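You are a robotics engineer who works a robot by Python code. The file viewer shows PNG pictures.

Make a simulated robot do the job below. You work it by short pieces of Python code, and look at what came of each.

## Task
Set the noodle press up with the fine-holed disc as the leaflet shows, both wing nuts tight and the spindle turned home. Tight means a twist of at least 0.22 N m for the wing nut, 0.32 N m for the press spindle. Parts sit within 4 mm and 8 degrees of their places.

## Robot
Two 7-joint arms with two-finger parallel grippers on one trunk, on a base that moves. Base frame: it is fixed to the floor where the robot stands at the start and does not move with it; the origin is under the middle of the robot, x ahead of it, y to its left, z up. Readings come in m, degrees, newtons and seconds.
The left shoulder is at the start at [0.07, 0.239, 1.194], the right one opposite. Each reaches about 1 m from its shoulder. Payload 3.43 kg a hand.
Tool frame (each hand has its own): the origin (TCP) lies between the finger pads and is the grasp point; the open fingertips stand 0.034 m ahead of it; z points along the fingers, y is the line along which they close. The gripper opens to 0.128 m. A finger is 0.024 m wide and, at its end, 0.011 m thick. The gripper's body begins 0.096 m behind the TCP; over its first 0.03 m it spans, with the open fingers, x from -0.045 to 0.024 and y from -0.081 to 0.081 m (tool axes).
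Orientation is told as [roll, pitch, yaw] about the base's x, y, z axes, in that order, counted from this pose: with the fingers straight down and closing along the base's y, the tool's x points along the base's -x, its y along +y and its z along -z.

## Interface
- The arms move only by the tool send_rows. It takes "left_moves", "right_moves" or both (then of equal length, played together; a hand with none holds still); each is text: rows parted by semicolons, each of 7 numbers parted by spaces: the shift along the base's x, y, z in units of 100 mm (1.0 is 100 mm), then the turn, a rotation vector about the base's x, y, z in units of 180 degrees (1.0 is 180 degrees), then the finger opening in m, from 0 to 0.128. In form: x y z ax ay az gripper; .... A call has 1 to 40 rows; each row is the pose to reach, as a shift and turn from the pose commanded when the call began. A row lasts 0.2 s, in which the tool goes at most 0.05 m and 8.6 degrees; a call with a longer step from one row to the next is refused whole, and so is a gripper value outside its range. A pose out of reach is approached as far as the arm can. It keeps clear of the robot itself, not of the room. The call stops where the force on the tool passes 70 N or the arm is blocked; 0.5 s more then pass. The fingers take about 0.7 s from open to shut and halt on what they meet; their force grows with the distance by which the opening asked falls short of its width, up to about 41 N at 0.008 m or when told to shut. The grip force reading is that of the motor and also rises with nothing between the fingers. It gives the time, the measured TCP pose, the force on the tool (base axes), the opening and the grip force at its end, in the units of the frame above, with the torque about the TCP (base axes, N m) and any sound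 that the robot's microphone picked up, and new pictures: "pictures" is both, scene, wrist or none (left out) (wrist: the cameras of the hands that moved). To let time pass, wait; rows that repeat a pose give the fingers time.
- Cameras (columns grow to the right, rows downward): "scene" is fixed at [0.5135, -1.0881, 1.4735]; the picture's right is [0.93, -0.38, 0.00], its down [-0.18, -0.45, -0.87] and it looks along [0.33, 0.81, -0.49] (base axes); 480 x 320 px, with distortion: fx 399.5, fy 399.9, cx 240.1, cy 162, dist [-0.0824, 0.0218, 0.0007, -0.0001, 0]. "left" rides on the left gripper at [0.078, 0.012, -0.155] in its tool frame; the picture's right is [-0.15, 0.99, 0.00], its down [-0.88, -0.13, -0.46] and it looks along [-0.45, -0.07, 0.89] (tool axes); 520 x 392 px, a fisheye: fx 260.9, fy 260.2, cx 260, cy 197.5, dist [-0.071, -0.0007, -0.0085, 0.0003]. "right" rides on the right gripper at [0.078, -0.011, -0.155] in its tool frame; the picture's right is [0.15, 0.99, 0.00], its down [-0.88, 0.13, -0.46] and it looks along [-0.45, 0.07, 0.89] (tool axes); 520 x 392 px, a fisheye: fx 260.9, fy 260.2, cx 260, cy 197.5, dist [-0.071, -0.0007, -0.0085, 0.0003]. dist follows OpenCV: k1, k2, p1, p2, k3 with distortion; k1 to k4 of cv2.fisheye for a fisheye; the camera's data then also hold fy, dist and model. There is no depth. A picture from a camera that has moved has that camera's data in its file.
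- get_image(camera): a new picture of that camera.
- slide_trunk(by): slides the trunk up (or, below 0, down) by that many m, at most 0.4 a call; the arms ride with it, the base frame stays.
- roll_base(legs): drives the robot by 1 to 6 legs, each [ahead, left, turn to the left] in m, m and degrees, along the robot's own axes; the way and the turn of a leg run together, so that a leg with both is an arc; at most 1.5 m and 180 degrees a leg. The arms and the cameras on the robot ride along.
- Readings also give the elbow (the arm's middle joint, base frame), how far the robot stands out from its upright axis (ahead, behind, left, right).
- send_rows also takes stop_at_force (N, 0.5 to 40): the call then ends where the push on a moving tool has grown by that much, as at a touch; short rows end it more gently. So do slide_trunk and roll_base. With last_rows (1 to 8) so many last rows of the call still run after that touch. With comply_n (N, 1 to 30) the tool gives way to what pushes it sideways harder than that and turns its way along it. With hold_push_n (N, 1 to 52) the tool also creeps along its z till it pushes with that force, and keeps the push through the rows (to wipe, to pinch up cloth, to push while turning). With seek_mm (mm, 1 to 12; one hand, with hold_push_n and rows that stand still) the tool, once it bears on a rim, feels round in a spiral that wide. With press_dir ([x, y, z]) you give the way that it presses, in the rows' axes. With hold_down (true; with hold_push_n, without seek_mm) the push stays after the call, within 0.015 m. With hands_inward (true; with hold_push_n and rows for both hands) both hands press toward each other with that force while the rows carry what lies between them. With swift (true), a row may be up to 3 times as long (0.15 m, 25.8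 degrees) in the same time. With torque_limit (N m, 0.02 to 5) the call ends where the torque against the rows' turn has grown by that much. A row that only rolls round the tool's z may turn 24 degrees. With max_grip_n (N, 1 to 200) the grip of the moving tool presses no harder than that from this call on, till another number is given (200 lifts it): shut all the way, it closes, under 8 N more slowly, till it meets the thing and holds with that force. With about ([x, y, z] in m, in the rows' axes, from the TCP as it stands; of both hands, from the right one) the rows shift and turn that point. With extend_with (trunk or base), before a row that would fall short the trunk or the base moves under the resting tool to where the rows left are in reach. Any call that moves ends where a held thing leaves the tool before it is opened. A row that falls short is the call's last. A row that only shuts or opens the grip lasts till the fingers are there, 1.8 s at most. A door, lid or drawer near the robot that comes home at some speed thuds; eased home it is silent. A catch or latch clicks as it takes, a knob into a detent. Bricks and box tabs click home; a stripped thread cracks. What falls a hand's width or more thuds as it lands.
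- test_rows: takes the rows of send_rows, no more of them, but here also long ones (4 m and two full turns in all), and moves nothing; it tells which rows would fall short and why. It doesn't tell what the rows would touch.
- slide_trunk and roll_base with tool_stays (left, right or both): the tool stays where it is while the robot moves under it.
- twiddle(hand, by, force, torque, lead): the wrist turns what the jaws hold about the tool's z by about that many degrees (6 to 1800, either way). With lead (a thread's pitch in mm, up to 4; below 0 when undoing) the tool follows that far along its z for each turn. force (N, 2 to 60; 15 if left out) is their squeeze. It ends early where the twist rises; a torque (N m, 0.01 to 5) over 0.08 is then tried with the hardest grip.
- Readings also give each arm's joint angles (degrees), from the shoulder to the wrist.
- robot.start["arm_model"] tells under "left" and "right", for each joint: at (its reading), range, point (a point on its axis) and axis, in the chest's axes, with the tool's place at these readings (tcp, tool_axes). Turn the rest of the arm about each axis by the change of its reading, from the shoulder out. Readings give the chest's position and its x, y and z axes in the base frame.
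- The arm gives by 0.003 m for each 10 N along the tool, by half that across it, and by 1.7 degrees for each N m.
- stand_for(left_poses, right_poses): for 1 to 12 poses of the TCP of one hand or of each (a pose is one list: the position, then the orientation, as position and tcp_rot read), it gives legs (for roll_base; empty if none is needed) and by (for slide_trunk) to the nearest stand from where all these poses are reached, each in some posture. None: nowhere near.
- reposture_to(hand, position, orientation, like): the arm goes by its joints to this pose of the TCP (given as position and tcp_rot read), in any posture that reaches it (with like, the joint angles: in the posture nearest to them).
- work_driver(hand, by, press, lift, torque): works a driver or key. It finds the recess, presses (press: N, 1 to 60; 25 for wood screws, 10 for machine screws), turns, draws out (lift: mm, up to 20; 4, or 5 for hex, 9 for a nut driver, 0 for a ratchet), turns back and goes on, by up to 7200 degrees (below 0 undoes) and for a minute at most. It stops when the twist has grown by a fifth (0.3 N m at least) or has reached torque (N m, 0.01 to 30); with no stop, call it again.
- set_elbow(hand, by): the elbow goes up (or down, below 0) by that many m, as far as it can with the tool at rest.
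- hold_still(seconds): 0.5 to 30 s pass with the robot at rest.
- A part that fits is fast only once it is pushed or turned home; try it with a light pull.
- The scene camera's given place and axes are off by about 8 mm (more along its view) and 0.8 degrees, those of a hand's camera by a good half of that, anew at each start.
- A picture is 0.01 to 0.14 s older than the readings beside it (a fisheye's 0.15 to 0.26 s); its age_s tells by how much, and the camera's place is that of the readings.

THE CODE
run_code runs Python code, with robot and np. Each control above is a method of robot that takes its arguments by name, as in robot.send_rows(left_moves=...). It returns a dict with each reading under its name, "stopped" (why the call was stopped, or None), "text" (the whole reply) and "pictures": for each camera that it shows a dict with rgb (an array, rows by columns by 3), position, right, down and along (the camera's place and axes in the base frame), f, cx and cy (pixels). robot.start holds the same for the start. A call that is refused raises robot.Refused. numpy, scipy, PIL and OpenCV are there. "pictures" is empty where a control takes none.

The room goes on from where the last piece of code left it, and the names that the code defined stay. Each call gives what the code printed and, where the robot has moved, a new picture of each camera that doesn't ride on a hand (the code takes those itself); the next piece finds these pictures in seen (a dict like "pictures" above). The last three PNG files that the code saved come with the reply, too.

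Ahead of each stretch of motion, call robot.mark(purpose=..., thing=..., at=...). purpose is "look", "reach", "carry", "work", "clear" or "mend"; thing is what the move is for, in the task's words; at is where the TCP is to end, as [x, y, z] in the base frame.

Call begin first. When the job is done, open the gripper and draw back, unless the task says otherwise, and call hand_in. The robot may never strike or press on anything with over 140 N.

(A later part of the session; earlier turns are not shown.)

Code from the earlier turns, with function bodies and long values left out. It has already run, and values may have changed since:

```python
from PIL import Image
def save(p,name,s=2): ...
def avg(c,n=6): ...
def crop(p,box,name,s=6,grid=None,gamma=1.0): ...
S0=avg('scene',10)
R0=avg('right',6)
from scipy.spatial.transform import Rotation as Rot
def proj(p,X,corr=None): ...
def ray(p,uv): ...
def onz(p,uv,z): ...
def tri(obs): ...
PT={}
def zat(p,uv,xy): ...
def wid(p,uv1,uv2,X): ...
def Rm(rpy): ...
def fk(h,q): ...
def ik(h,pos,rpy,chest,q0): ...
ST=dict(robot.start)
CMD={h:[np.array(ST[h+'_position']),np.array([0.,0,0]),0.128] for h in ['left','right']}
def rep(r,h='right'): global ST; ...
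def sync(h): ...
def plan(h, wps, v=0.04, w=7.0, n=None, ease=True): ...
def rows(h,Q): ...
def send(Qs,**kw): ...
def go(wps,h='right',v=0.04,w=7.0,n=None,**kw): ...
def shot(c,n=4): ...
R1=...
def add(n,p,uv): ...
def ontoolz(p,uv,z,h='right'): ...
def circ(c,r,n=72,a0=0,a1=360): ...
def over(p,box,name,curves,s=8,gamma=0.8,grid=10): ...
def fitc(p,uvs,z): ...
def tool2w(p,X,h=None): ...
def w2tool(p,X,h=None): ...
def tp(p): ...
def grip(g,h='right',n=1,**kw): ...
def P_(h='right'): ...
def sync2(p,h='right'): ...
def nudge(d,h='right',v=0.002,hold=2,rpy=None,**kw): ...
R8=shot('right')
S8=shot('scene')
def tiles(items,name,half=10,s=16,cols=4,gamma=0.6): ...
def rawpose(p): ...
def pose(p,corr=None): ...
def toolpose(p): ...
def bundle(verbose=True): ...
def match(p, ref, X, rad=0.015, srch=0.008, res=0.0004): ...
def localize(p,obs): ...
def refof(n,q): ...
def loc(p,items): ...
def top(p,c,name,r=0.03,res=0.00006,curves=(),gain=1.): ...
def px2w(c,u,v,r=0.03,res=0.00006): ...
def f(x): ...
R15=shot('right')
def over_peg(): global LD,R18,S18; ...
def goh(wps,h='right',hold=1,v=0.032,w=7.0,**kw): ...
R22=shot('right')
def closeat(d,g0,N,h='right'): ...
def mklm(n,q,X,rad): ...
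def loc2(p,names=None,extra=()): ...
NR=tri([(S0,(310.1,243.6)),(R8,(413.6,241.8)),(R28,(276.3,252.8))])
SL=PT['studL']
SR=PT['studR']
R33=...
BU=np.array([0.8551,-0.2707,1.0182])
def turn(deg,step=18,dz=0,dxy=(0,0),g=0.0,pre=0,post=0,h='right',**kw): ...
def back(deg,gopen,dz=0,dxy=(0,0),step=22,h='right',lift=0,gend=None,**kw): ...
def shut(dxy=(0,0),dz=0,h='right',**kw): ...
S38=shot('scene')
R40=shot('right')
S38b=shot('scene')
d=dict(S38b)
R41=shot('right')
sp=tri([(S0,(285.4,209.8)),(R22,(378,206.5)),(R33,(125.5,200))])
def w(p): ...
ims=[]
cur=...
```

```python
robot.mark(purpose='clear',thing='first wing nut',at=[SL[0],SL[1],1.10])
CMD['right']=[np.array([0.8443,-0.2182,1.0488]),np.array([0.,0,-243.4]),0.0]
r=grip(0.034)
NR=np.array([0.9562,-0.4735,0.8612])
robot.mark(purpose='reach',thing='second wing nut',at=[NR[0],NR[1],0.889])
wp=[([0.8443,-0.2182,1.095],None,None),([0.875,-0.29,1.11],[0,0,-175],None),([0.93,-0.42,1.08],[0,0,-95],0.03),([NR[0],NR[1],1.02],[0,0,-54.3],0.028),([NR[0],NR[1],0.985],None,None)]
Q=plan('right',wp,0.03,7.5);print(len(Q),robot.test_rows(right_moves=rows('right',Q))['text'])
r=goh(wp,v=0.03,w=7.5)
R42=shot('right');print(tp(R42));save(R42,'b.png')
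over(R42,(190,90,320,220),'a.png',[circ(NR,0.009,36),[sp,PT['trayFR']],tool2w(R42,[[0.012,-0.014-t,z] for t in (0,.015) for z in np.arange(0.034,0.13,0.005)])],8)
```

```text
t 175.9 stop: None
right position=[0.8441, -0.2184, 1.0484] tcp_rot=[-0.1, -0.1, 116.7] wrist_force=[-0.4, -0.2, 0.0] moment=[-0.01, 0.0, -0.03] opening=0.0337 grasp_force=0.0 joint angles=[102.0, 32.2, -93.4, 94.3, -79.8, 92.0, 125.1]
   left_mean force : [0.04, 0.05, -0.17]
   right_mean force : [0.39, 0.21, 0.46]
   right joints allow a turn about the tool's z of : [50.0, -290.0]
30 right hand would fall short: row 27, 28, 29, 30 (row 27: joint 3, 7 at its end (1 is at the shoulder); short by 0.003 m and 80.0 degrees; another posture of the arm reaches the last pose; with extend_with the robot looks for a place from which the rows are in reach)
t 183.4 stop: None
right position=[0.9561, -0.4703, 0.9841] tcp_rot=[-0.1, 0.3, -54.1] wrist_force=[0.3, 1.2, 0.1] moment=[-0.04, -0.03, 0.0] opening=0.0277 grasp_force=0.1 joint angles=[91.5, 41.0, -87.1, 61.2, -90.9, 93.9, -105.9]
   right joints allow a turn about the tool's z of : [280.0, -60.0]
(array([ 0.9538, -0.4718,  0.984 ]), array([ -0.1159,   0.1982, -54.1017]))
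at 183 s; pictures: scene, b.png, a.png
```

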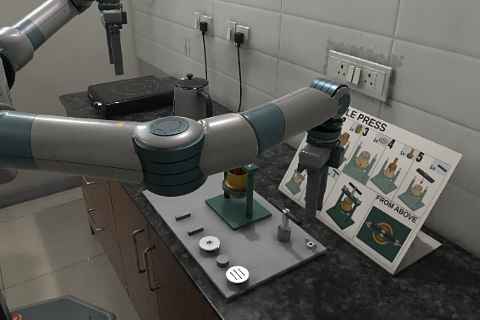

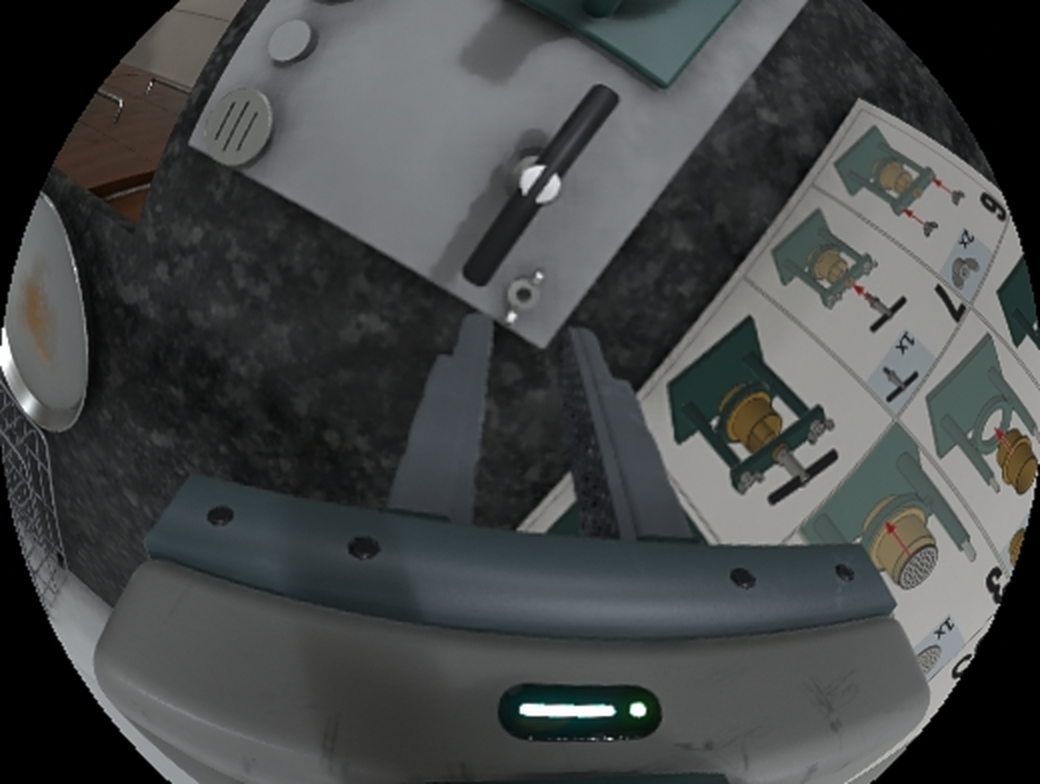

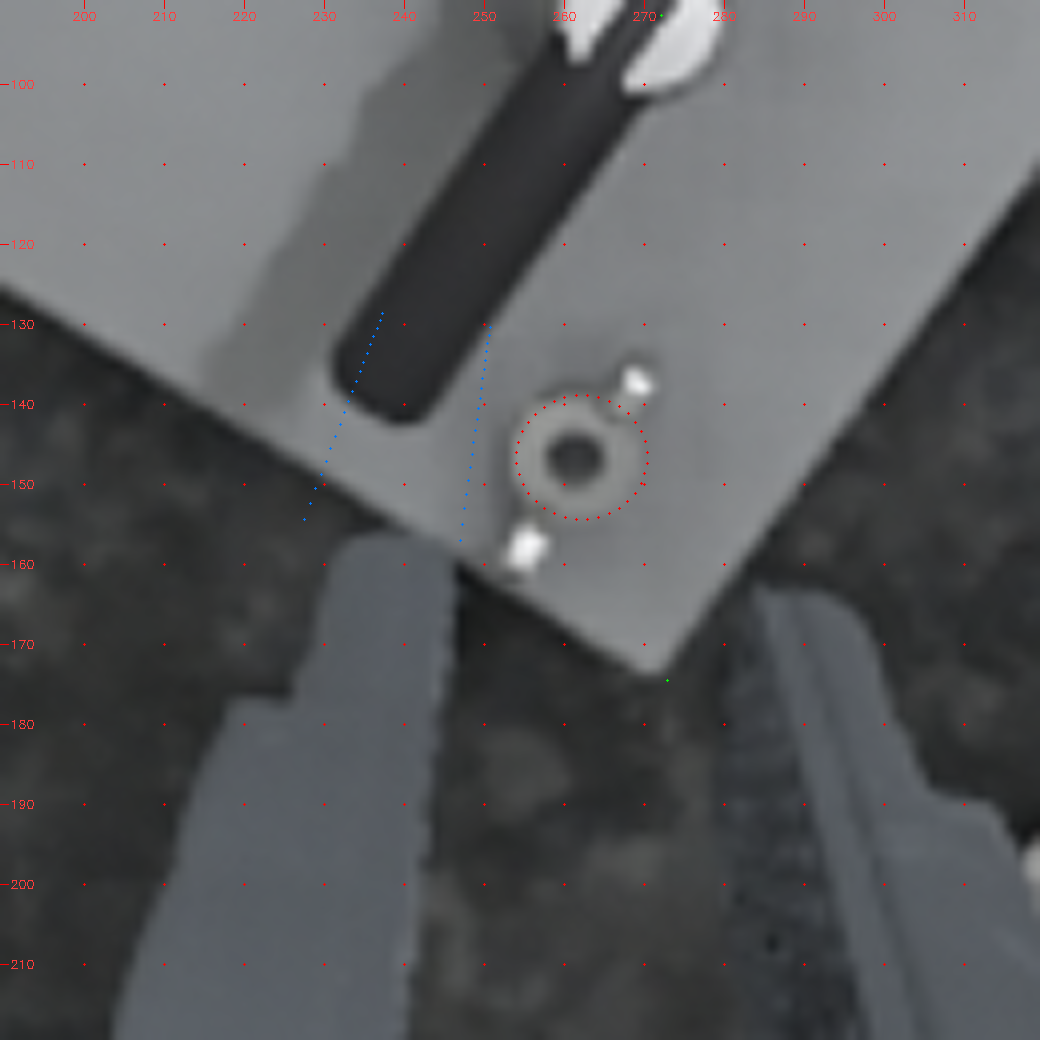

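```python
def rows(h,Q):
    R0_=Rm(CMD[h][1]);o=[];prev=np.zeros(3)
    for q in Q:
        rv=Rot.from_matrix(Rm(q[3:6])@R0_.T).as_rotvec()/np.pi
        n=np.linalg.norm(rv)
        if n>1e-6:
            alt=rv-2*rv/n
            if np.linalg.norm(alt-prev)<np.linalg.norm(rv-prev): rv=alt
        prev=rv
        o.append(' '.join(f'{x:.5f}' for x in np.r_[(q[:3]-CMD[h][0])*10,rv,np.clip(q[6],0,0.128)]))
    return '; '.join(o)
X=onz(R42,(261.4,146.9),0.8612);Xt=w2tool(R42,X);Ht=w2tool(R42,onz(R42,(242,142),0.929));print(X,Xt,Ht,'clear',Ht[0]-Xt[0]-0.012)
print(onz(R42,(270,91.5),0.9346))
d=X-tp(R42)[0];print(d)
if Ht[0]-Xt[0]-0.012>0.003:
    p=P_()+[0,-0.001,0]
    Q=plan('right',[([p[0],p[1],0.905],None,None)],v=0.005);r=send({'right':np.vstack([Q,Q[-1]])},stop_at_force=3)
    R43=shot('right');print(tp(R43));over(R43,(170,110,310,230),'a.png',[circ(X,0.009,36)],8)
```

```text
[ 0.9558 -0.4743  0.8612] [-0.0036  0.0004  0.1228] [ 0.0175 -0.0198  0.0551] clear 0.00904822786244553
[ 0.913  -0.4227  0.9346]
[ 0.0019 -0.0025 -0.1228]
t 187.4 stop: None
right position=[0.9574, -0.4745, 0.9045] tcp_rot=[-0.1, 0.3, -54.1] wrist_force=[-0.1, -0.1, -0.7] moment=[0.01, -0.02, 0.02] opening=0.0277 grasp_force=0.0 joint angles=[85.0, 40.7, -87.7, 60.1, -92.7, 87.2, -106.7]
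   right joints allow a turn about the tool's z of : [280.0, -60.0]
(array([ 0.9568, -0.4754,  0.9061]), array([ -0.11  ,   0.1012, -54.1712]))
at 187 s; pictures: scene, a.png
```

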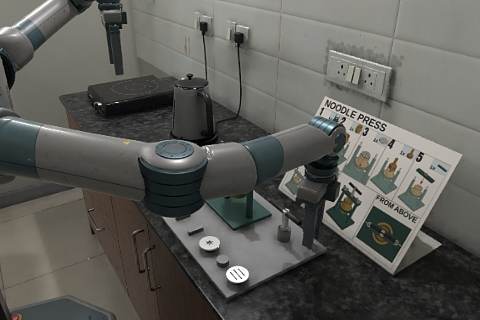

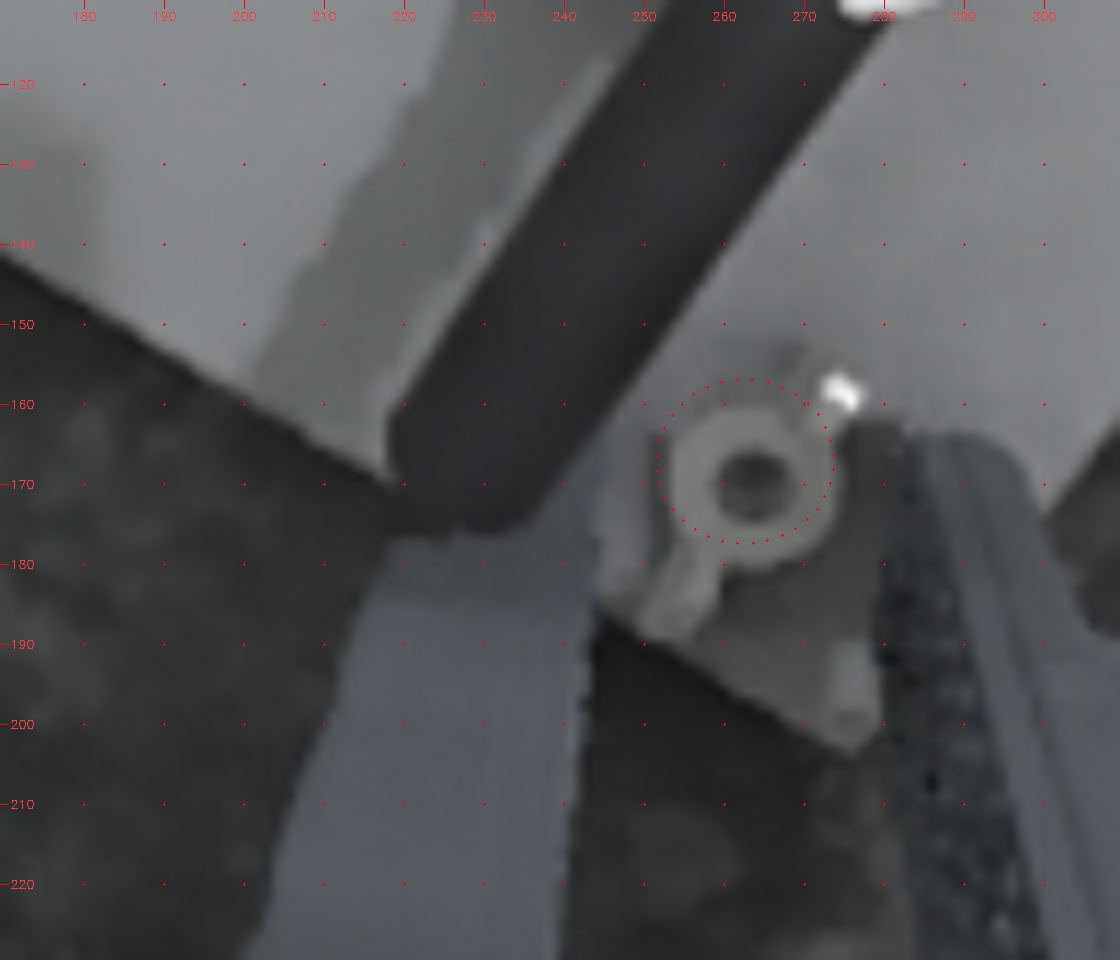

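```python
zn=(tp(R43)[0][2]+ST['right_position'][2])/2
Xt=ontoolz(R43,(263.5,170.3),zn-0.8612);print(Xt);d=tool2w(R43,Xt)[0]-tool2w(R43,[0,0,Xt[2]])[0];print(d)
r=nudge([d[0],d[1],0.8885-zn],v=0.005,hold=1,stop_at_force=3)
r=grip(0.0)
R44=shot('right');print(tp(R44));over(R44,(220,140,300,220),'a.png',[tool2w(R44,[0,0,0.027])],10)
```

```text
[-0.0008  0.001   0.0441]
[ 0.0012 -0.0001 -0.    ]
t 188.8 stop: None
right position=[0.9574, -0.473, 0.8871] tcp_rot=[-0.1, 0.3, -54.1] wrist_force=[-0.8, 0.3, 0.7] moment=[-0.01, 0.01, -0.02] opening=0.0277 grasp_force=0.1 joint angles=[83.6, 40.3, -87.9, 59.6, -93.1, 85.7, -106.8]
   right joints allow a turn about the tool's z of : [280.0, -60.0]
t 189.4 stop: None
right position=[0.9578, -0.4728, 0.8867] tcp_rot=[-0.1, 0.3, -54.1] wrist_force=[-0.9, -0.1, -0.7] moment=[-0.04, -0.01, 0.02] opening=0.0154 grasp_force=41.0 joint angles=[83.6, 40.2, -87.9, 59.4, -93.1, 85.7, -106.9]
   left_mean force : [-0.17, 0.0, -0.03]
   right_mean force : [0.0, 0.1, 0.19]
   right joints allow a turn about the tool's z of : [280.0, -60.0]
(array([ 0.9581, -0.4728,  0.8863]), array([ -0.1231,   0.1067, -54.1918]))
at 189 s; pictures: scene, a.png
```

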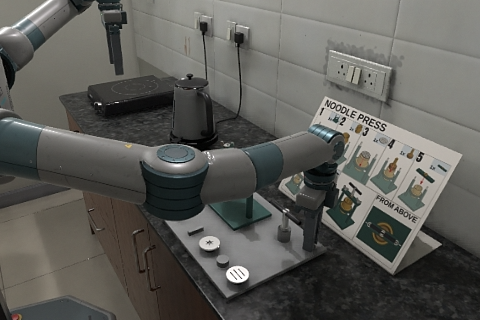

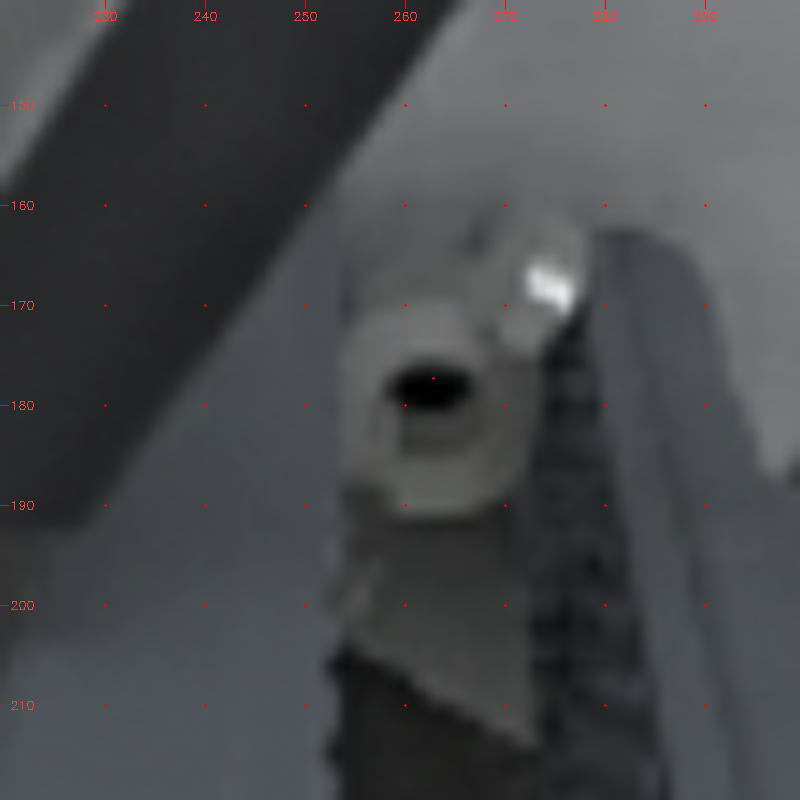

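```python
robot.mark(purpose='carry',thing='second wing nut onto the right stud',at=[SR[0],SR[1],1.053])
p=P_()
r=goh([([p[0]+0.003,p[1]-0.002,0.99],None,None),([0.935,-0.44,1.07],[0,0,-42],None),([0.88,-0.35,1.105],[0,0,-18],None),([SR[0]-0.001,SR[1],1.1],[0,0,-11.8],None),([SR[0]-0.001,SR[1],1.072],None,None)],v=0.028,hold=2)
R45=shot('right');print(tp(R45))
loc2(R45,['bush','pNL2','star2','tFL2'])
over(R45,(230,130,390,220),'a.png',[circ(SL,0.004,24),circ(SR,0.004,24),tool2w(R45,[0,0,0.0255]),circ(BU,0.006,24)],8)
```

```text
t 193.2 stop: None
right position=[0.8631, -0.322, 1.071] tcp_rot=[-0.2, 0.1, -11.4] wrist_force=[0.5, -1.1, 0.2] moment=[0.0, 0.02, 0.0] opening=0.0154 grasp_force=41.0 joint angles=[98.1, 40.6, -84.0, 89.8, -84.0, 101.3, -118.7]
   left_mean force : [0.0, 0.29, -0.03]
   right_mean force : [0.31, 0.05, -0.25]
   right joints allow a turn about the tool's z of : [290.0, -50.0]
(array([ 0.864 , -0.322 ,  1.0729]), array([ -0.128 ,   0.0035, -11.2874]))
bush [322.5 153.3] 0.84; pNL2 [338.   74.5] 0.98; star2 [207.5  44.8] 0.9; tFL2 [423.  152.7] 0.99; 
e [ 0.2 -0.3 -0.4] [-0.05  0.03 -0.03] res [ 0.1  0.2 -0.3 -0.1  0.2 -0.2 -0.2 -0. ] (array([ 0.8642, -0.3225,  1.0725]), array([ -0.1822,   0.0224, -11.3136]))
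at 193 s; pictures: scene, a.png
```

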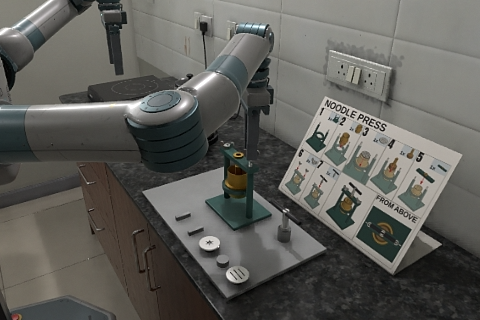

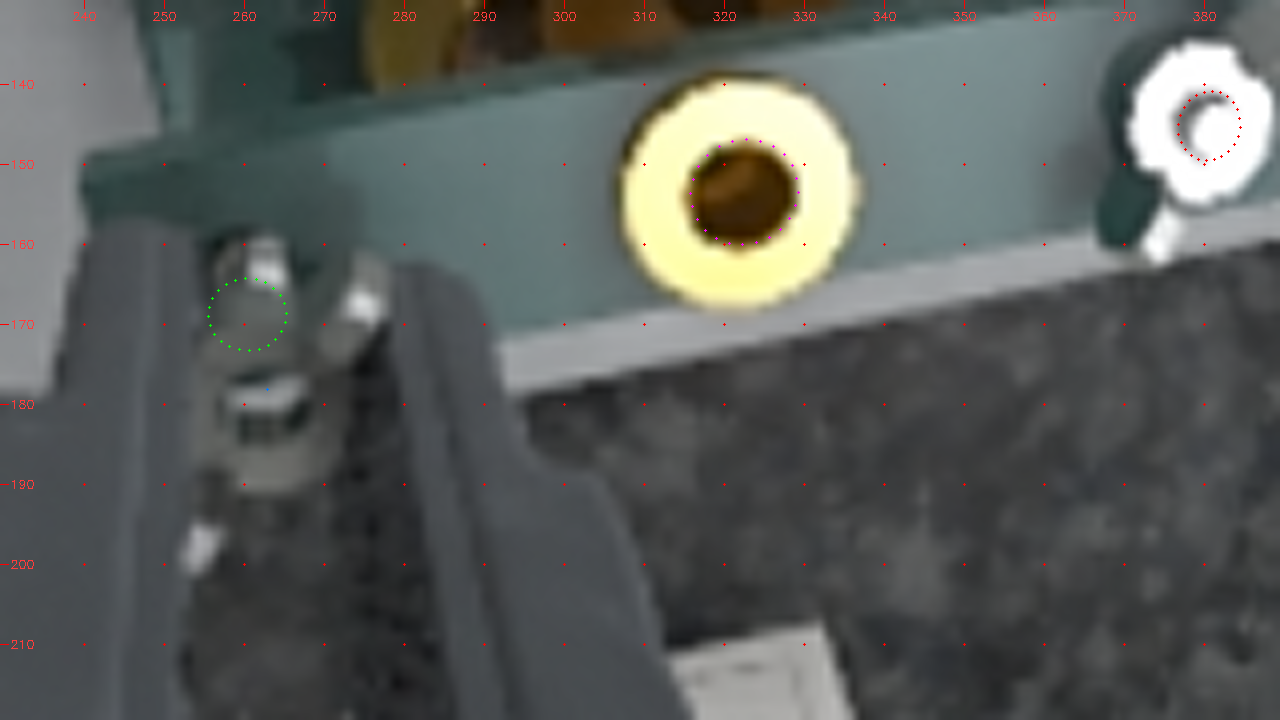

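```python
NT=ontoolz(R45,(262.6,180.2),0.0255);NB=[NT[0],NT[1],0.0345];off=SR-tool2w(R45,NB)[0];print(NT,off)
for n,X in [('bush3',BU),('pNL3',PT['plateNL']),('star3',PT['star']),('sL3',SL)]: mklm(n,R45,X,.012)
LN3=['bush3','pNL3','star3','sL3']
r=nudge([off[0]*.8,off[1]*.85,-0.008],v=0.004,hold=1)
R46=shot('right');loc2(R46,LN3);off=SR-tool2w(R46,NB)[0];print(off)
if np.hypot(*off[:2])<0.002:
    p=P_()+[off[0],off[1],0]
    Q=np.array([np.r_[p+[0,0,-z],CMD['right'][1],0] for z in np.arange(0.001,0.0145,0.0015)])
    r=send({'right':Q},stop_at_force=5)
    R47=shot('right');loc2(R47,LN3);print(SR-tool2w(R47,NB)[0])
    over(R47,(240,145,290,205),'a.png',[circ(SR,0.004,24)],16,0.6)
```

```text
[-0.0017  0.0001  0.0255] [-0.0013 -0.0015 -0.0118]
t 194.2 stop: None
right position=[0.8622, -0.323, 1.0647] tcp_rot=[-0.2, 0.1, -11.4] wrist_force=[-1.1, 0.1, -0.7] moment=[-0.02, 0.04, 0.02] opening=0.0154 grasp_force=41.0 joint angles=[97.5, 41.0, -84.1, 90.4, -84.4, 100.8, -118.6]
   right joints allow a turn about the tool's z of : [290.0, -50.0]
bush3 [326.  156.8] 0.98; pNL3 [340.   75.1] 0.99; star3 [208.   44.5] 0.98; sL3 [384.8 148.3] 0.97; 
e [0.5 0.1 0.6] [-0.01 -0.02  0.01] res [ 0.  -0.  -0.1 -0.  -0.1  0.   0.1  0.1] (array([ 0.863 , -0.3242,  1.0665]), array([ -0.0951,  -0.0442, -11.3364]))
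[-0.0002  0.0002 -0.0059]
t 196.8 stop: stopped in row 9 (right hand): the force on the tool changed by as much as was asked; the commanded pose now lies on the row's line, as far along as the tool got
right position=[0.863, -0.3232, 1.0529] tcp_rot=[-0.1, 0.2, -11.4] wrist_force=[0.6, 1.5, -0.5] moment=[0.04, -0.02, -0.04] opening=0.0154 grasp_force=41.1 joint angles=[96.5, 41.2, -84.1, 90.9, -85.1, 100.0, -118.4]
   right joints allow a turn about the tool's z of : [290.0, -50.0]
   stopped in row 9 (right hand) : the force on the tool changed by as much as was asked; the commanded pose now lies on the row's line, as far along as the tool got
bush3 [328.6 161.9] 0.98; pNL3 [342.1  75.6] 0.99; star3 [205.8  44.1] 0.98; sL3 [390.  153.1] 0.94; 
e [-0.3 -0.1  0.6] [-0.01  0.01  0.01] res [-0.1  0.  -0.1 -0.1 -0.   0.   0.1 -0. ] (array([ 0.8627, -0.3235,  1.0548]), array([ -0.1632,   0.0072, -11.3624]))
[ 0.0002 -0.0006  0.0059]
at 197 s; pictures: scene, a.png
```

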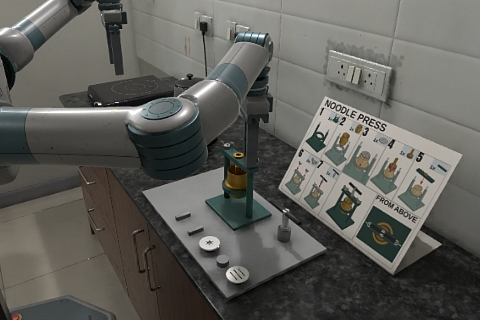

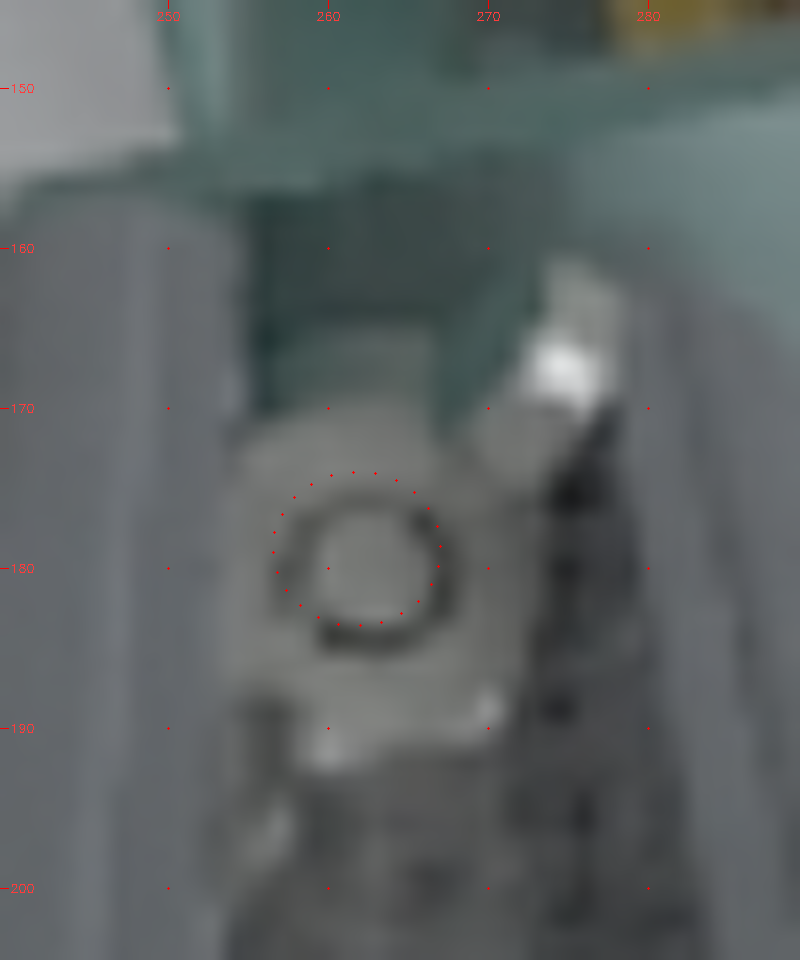

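```python
robot.mark(purpose='work',thing='screw down the second wing nut',at=[SR[0],SR[1],1.049])
ec=np.array([0.0015,-0.0003,0])
try: r=turn(270,pre=3,post=0,hold_push_n=5,torque_limit=0.15,about=ec.tolist())
except robot.Refused as e: print(e);r=None
if r and not r['stopped']:
    e2=Rot.from_euler('z',-270,degrees=True).apply(ec)
    r=back(308,0.048,dz=0.004,dxy=e2[:2])
    R48=shot('right');print(tp(R48));over(R48,(220,130,310,220),'a.png',[circ(SR,0.004,24),tool2w(R48,[[0,0,0.028],[0.015,0,0.021],[-0.015,0,0.021]])],10,0.7)
```

```text
t 201.5 stop: None
right position=[0.864, -0.3253, 1.0539] tcp_rot=[-0.3, 0.0, 78.8] wrist_force=[2.6, -0.2, 4.1] moment=[-0.04, -0.03, 0.05] opening=0.0154 grasp_force=40.7 joint angles=[98.1, 41.6, -86.8, 90.9, -84.2, 98.1, 150.9]
   right joints allow a turn about the tool's z of : [20.0, -320.0]
t 206.1 stop: None
right position=[0.864, -0.3231, 1.0544] tcp_rot=[-0.1, -0.2, 26.3] wrist_force=[-0.4, 0.1, -0.7] moment=[0.0, -0.01, 0.01] opening=0.0483 grasp_force=0.1 joint angles=[93.1, 40.9, -78.6, 90.9, -87.7, 103.2, -156.1]
   right joints allow a turn about the tool's z of : [330.0, -10.0]
(array([ 0.8628, -0.3243,  1.0552]), array([-0.0511, -0.1022, 26.4193]))
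at 206 s; pictures: scene, a.png
```

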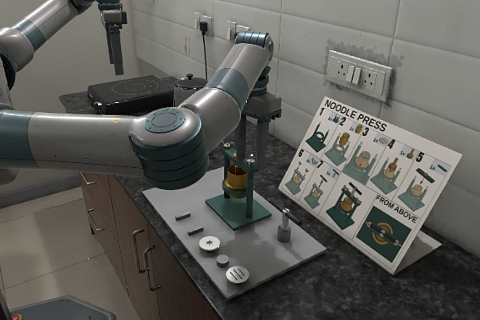

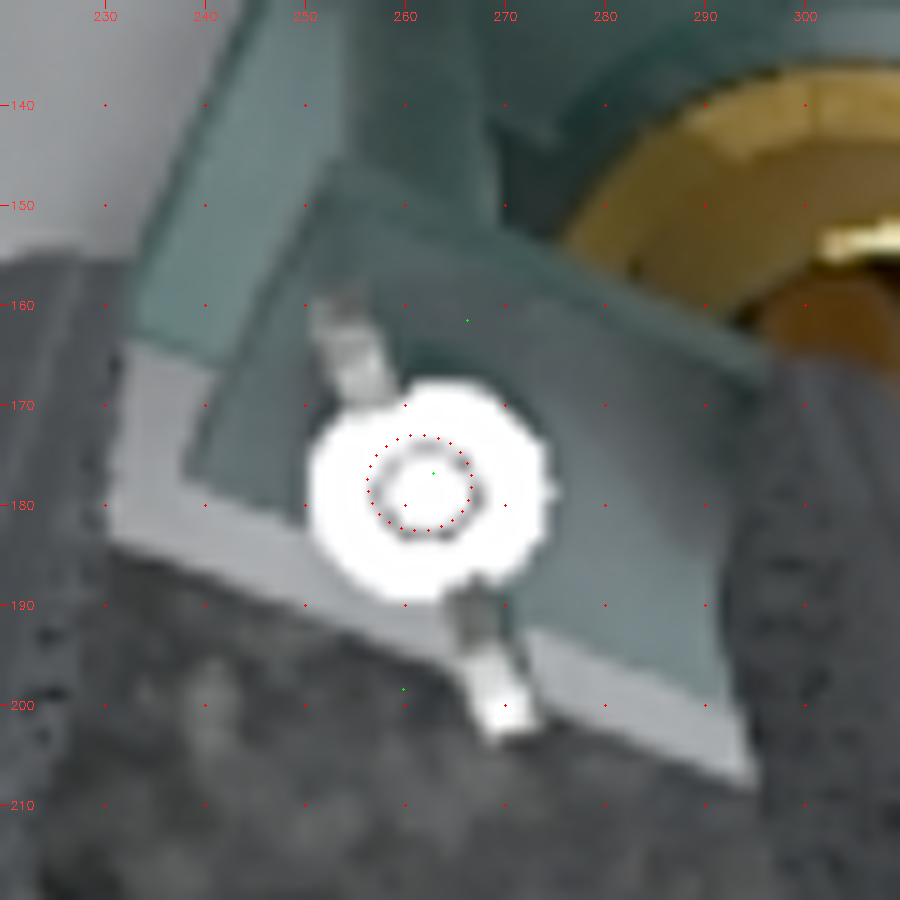

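```python
r=shut((0.001,0.0001))
r=turn(308,step=20,dz=-0.0012,torque_limit=0.16);tot=578
for k in range(4):
    if r['stopped'] or abs(r['right_moment'][2])>0.12 or np.linalg.norm(r['right_wrist_force'])>10: break
    r=back(181,0.046);r=shut()
    r=turn(180,step=20,dz=-0.0007,torque_limit=0.16);tot+=180
print(tot)
R49=shot('right');S49=shot('scene');print(tp(R49));over(R49,(230,140,300,220),'a.png',[circ(SR,0.004,24)],10,0.8)
```

```text
t 206.8 stop: None
right position=[0.8643, -0.3235, 1.0544] tcp_rot=[-0.1, -0.1, 26.6] wrist_force=[-1.4, -0.7, 0.3] moment=[0.05, 0.02, 0.0] opening=0.0154 grasp_force=41.2 joint angles=[93.1, 40.8, -78.6, 90.8, -87.7, 103.2, -156.2]
   right joints allow a turn about the tool's z of : [330.0, -10.0]
t 210.8 stop: None
right position=[0.8653, -0.3245, 1.0528] tcp_rot=[-0.3, 0.1, 78.7] wrist_force=[0.6, -2.2, -0.1] moment=[0.0, -0.01, 0.04] opening=0.0154 grasp_force=41.3 joint angles=[97.2, 41.3, -85.4, 90.8, -84.8, 99.1, 151.2]
   right joints allow a turn about the tool's z of : [20.0, -320.0]
t 213.9 stop: None
right position=[0.8657, -0.3237, 1.054] tcp_rot=[-0.1, -0.2, -100.5] wrist_force=[-0.8, -0.1, 0.1] moment=[0.02, -0.02, 0.02] opening=0.0452 grasp_force=0.2 joint angles=[94.4, 40.9, -81.3, 90.4, -86.8, 101.6, -29.7]
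   right joints allow a turn about the tool's z of : [200.0, -140.0]
t 214.7 stop: None
right position=[0.8648, -0.3243, 1.0532] tcp_rot=[-0.2, -0.3, -100.5] wrist_force=[-2.6, 0.8, 0.7] moment=[0.03, 0.04, 0.01] opening=0.0155 grasp_force=40.6 joint angles=[94.4, 40.9, -81.3, 90.3, -86.7, 101.7, -29.7]
   left_mean force : [-0.38, -0.12, -0.49]
   right_mean force : [-1.6, 0.7, 0.08]
   right joints allow a turn about the tool's z of : [200.0, -140.0]
t 217.4 stop: None
right position=[0.8638, -0.323, 1.0525] tcp_rot=[0.0, -0.5, 79.7] wrist_force=[-1.4, 4.5, -0.4] moment=[0.06, -0.03, 0.03] opening=0.0155 grasp_force=40.5 joint angles=[97.1, 41.4, -85.6, 90.7, -84.5, 98.5, 150.0]
   right joints allow a turn about the tool's z of : [20.0, -320.0]
t 221.8 stop: None
right position=[0.8664, -0.3249, 1.0522] tcp_rot=[-0.4, -0.2, -99.2] wrist_force=[1.1, 0.0, -1.0] moment=[-0.04, -0.02, 0.04] opening=0.0452 grasp_force=0.0 joint angles=[93.9, 40.7, -80.5, 90.1, -87.0, 102.2, -30.9]
   right joints allow a turn about the tool's z of : [200.0, -140.0]
t 222.4 stop: None
right position=[0.8643, -0.3236, 1.0526] tcp_rot=[-0.5, -0.2, -99.2] wrist_force=[-3.6, 1.9, -0.1] moment=[0.01, -0.09, -0.02] opening=0.0155 grasp_force=41.1 joint angles=[93.9, 40.8, -80.5, 90.0, -86.8, 102.3, -31.1]
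   left_mean force : [0.21, -0.01, -0.04]
   right_mean force : [-1.03, 0.47, -0.11]
   right joints allow a turn about the tool's z of : [200.0, -140.0]
t 225.1 stop: None
right position=[0.8643, -0.3222, 1.0519] tcp_rot=[0.1, -0.3, 80.8] wrist_force=[-1.1, 3.6, 2.3] moment=[0.17, -0.07, 0.04] opening=0.0155 grasp_force=41.4 joint angles=[96.6, 41.3, -84.7, 90.5, -84.9, 99.2, 149.0]
   right joints allow a turn about the tool's z of : [20.0, -320.0]
t 229.0 stop: None
right position=[0.8635, -0.325, 1.051] tcp_rot=[-0.2, -0.1, -98.4] wrist_force=[0.5, -0.5, 0.5] moment=[0.0, 0.02, -0.02] opening=0.0459 grasp_force=0.2 joint angles=[93.4, 40.9, -79.9, 90.5, -87.2, 102.3, -31.7]
   right joints allow a turn about the tool's z of : [200.0, -140.0]
t 229.6 stop: None
right position=[0.8639, -0.3251, 1.051] tcp_rot=[-0.4, 0.0, -98.4] wrist_force=[-0.4, -1.2, 0.0] moment=[0.03, -0.18, -0.04] opening=0.0154 grasp_force=41.1 joint angles=[93.4, 40.8, -79.9, 90.3, -87.2, 102.4, -31.8]
   left_mean force : [-0.02, -0.15, 0.16]
   right_mean force : [0.17, -0.59, 0.41]
   right joints allow a turn about the tool's z of : [200.0, -140.0]
t 232.1 stop: None
right position=[0.8643, -0.3225, 1.0488] tcp_rot=[0.0, -0.5, 81.8] wrist_force=[0.2, 3.8, -0.6] moment=[0.03, 0.0, 0.04] opening=0.0154 grasp_force=40.9 joint angles=[96.3, 41.3, -84.4, 90.7, -85.0, 99.2, 148.1]
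   right joints allow a turn about the tool's z of : [20.0, -320.0]
t 236.1 stop: None
right position=[0.8647, -0.3254, 1.0504] tcp_rot=[-0.1, -0.1, -97.5] wrist_force=[-0.5, -0.3, -0.4] moment=[-0.03, -0.01, 0.02] opening=0.0455 grasp_force=0.1 joint angles=[93.2, 40.8, -79.5, 90.4, -87.6, 102.7, -32.8]
   right joints allow a turn about the tool's z of : [200.0, -130.0]
t 236.8 stop: None
right position=[0.8643, -0.3254, 1.0503] tcp_rot=[-0.2, -0.1, -97.5] wrist_force=[-0.9, -0.7, 0.3] moment=[0.0, 0.04, 0.03] opening=0.0156 grasp_force=41.3 joint angles=[93.2, 40.8, -79.5, 90.4, -87.5, 102.7, -32.7]
   left_mean force : [0.03, 0.32, 0.14]
   right_mean force : [-0.85, -0.52, -0.04]
   right joints allow a turn about the tool's z of : [200.0, -130.0]
t 239.5 stop: None
right position=[0.8646, -0.3214, 1.0508] tcp_rot=[-0.1, -0.4, 82.7] wrist_force=[-0.9, 5.0, -1.1] moment=[0.21, 0.05, 0.02] opening=0.0156 grasp_force=41.1 joint angles=[95.4, 41.3, -83.1, 90.8, -85.7, 99.8, 147.3]
   right joints allow a turn about the tool's z of : [20.0, -310.0]
1298
(array([ 0.8634, -0.321 ,  1.0517]), array([-0.0805, -0.4756, 82.6718]))
at 239 s; pictures: scene, a.png
```

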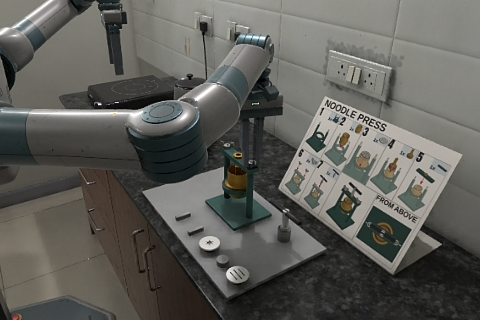

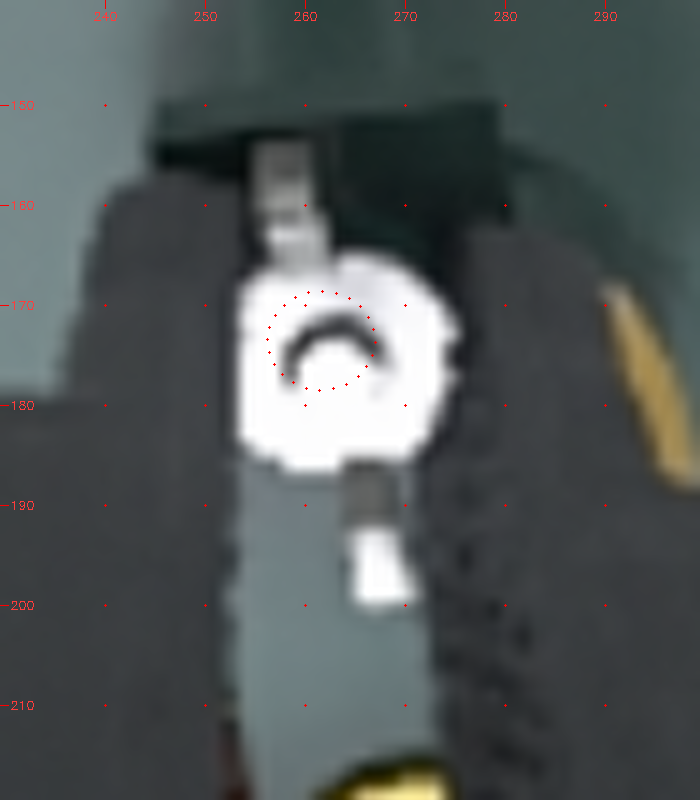

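```python
def turnseq(angs,lead=0.00125,g=0.0,h='right',**kw):
    s='; '.join(f'0 0 {-lead*a/360*10:.5f} 0 0 {-a/180:.5f} {g}' for a in angs)
    r=robot.send_rows(**{h+'_moves':s},**kw);rep(r,h);sync(h);CMD[h][2]=g;return r
r=back(178,0.046);r=shut((0,0.0008))
robot.mark(purpose='work',thing='tighten the second wing nut',at=[SR[0],SR[1],1.049])
r=turnseq(np.cumsum([8,15,15,15,15,12,10,8,6]+[4]*21),torque_limit=0.27)
R50=shot('right');S50=shot('scene');over(R50,(230,140,300,220),'a.png',[],10,0.8)
over(S50,(200,125,280,235),'b.png',[[SR,PT['plateNL']]],9,0.8)
```

```text
t 243.4 stop: None
right position=[0.8644, -0.3247, 1.0489] tcp_rot=[0.0, -0.3, -99.5] wrist_force=[-0.1, 0.0, -0.1] moment=[-0.02, -0.01, 0.01] opening=0.0452 grasp_force=0.0 joint angles=[93.1, 40.9, -79.4, 90.6, -87.6, 102.8, -30.5]
   right joints allow a turn about the tool's z of : [200.0, -140.0]
t 243.9 stop: None
right position=[0.8647, -0.3252, 1.0489] tcp_rot=[-0.1, -0.3, -99.4] wrist_force=[1.1, -1.8, -0.1] moment=[-0.01, 0.0, 0.03] opening=0.0155 grasp_force=40.5 joint angles=[93.2, 40.8, -79.4, 90.4, -87.6, 102.9, -30.6]
   right joints allow a turn about the tool's z of : [200.0, -140.0]
t 249.8 stop: stopped in row 24 (right hand): the torque grew by the amount asked; the commanded pose is now the measured one
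right position=[0.8624, -0.3227, 1.0492] tcp_rot=[0.0, -0.6, 102.6] wrist_force=[-1.8, 2.2, -0.2] moment=[0.05, 0.01, -0.16] opening=0.0154 grasp_force=40.9 joint angles=[94.6, 41.2, -81.9, 90.7, -86.1, 100.5, 127.6]
   right joints allow a turn about the tool's z of : [40.0, -290.0]
   stopped in row 24 (right hand) : the torque grew by the amount asked; the commanded pose is now the measured one
at 250 s; pictures: scene, a.png, b.png
```

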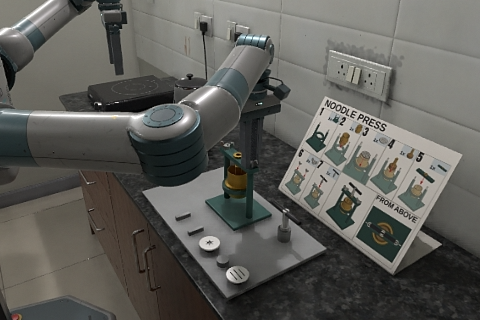

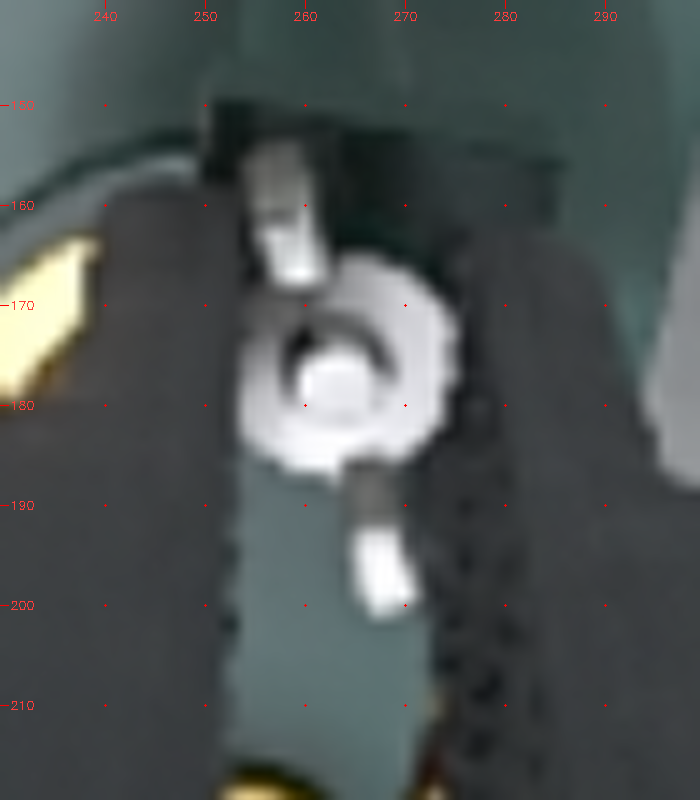

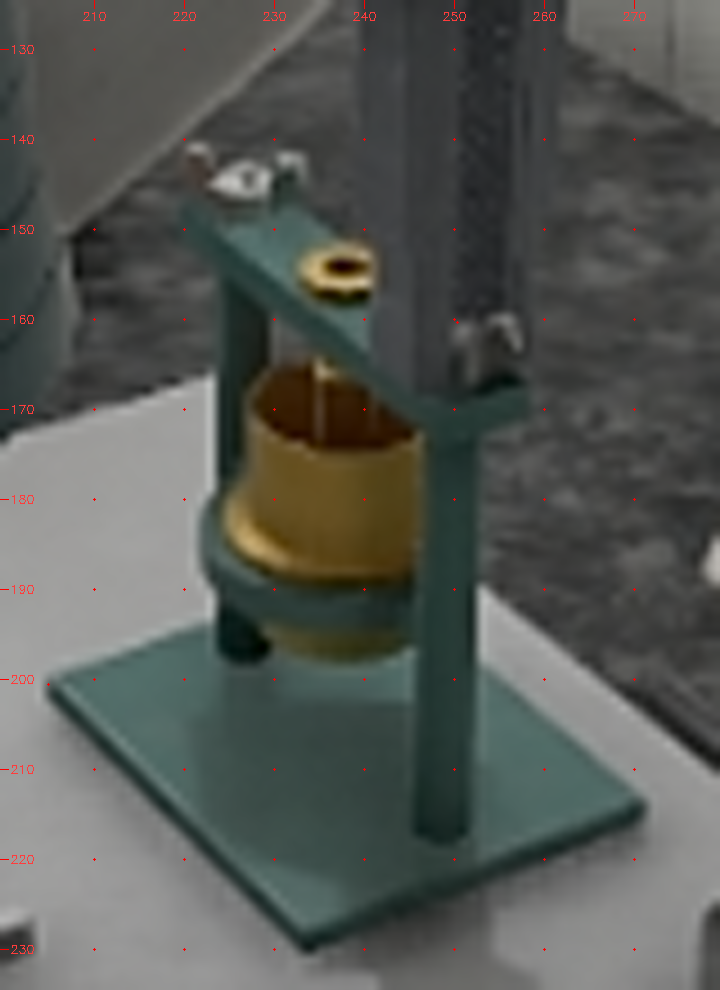

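```python
r=turn(4.5,step=1.1,post=1,torque_limit=0.56)
```

```text
t 252.1 stop: None
right position=[0.8624, -0.3229, 1.0492] tcp_rot=[-0.1, -0.6, 99.4] wrist_force=[1.2, 1.9, 1.1] moment=[-0.11, -0.14, 0.28] opening=0.0155 grasp_force=40.9 joint angles=[94.5, 41.3, -81.8, 90.8, -86.1, 100.4, 130.7]
   right joints allow a turn about the tool's z of : [40.0, -300.0]
at 252 s; pictures: scene
```

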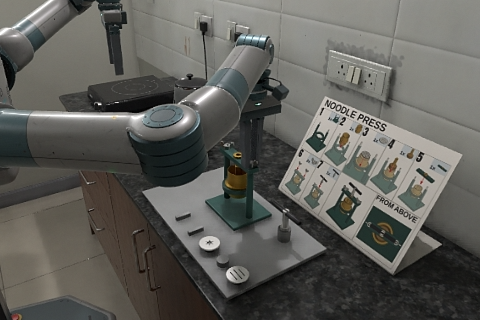

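```python
r=turn(3.5,step=1.2,post=0,torque_limit=0.18)
R51=shot('right');over(R51,(230,140,300,220),'a.png',[],10,0.8)
over(R42,(220,30,320,150),'b.png',[],8,0.8)
over(R8,(385,165,480,275),'c.png',[circ([0.9135,-0.422,z],rr_,36) for z,rr_ in [(0.9346,0.008),(0.8525,0.016),(0.88,0.016),(0.888,0.01)]],10,0.7)
```

```text
t 253.5 stop: None
right position=[0.8624, -0.323, 1.0493] tcp_rot=[-0.3, -0.7, 95.9] wrist_force=[0.4, 1.0, 2.0] moment=[-0.12, -0.11, 0.42] opening=0.0155 grasp_force=40.9 joint angles=[94.5, 41.3, -81.8, 90.9, -86.2, 100.3, 134.2]
   right joints allow a turn about the tool's z of : [40.0, -300.0]
at 253 s; pictures: scene, a.png, b.png, c.png
```

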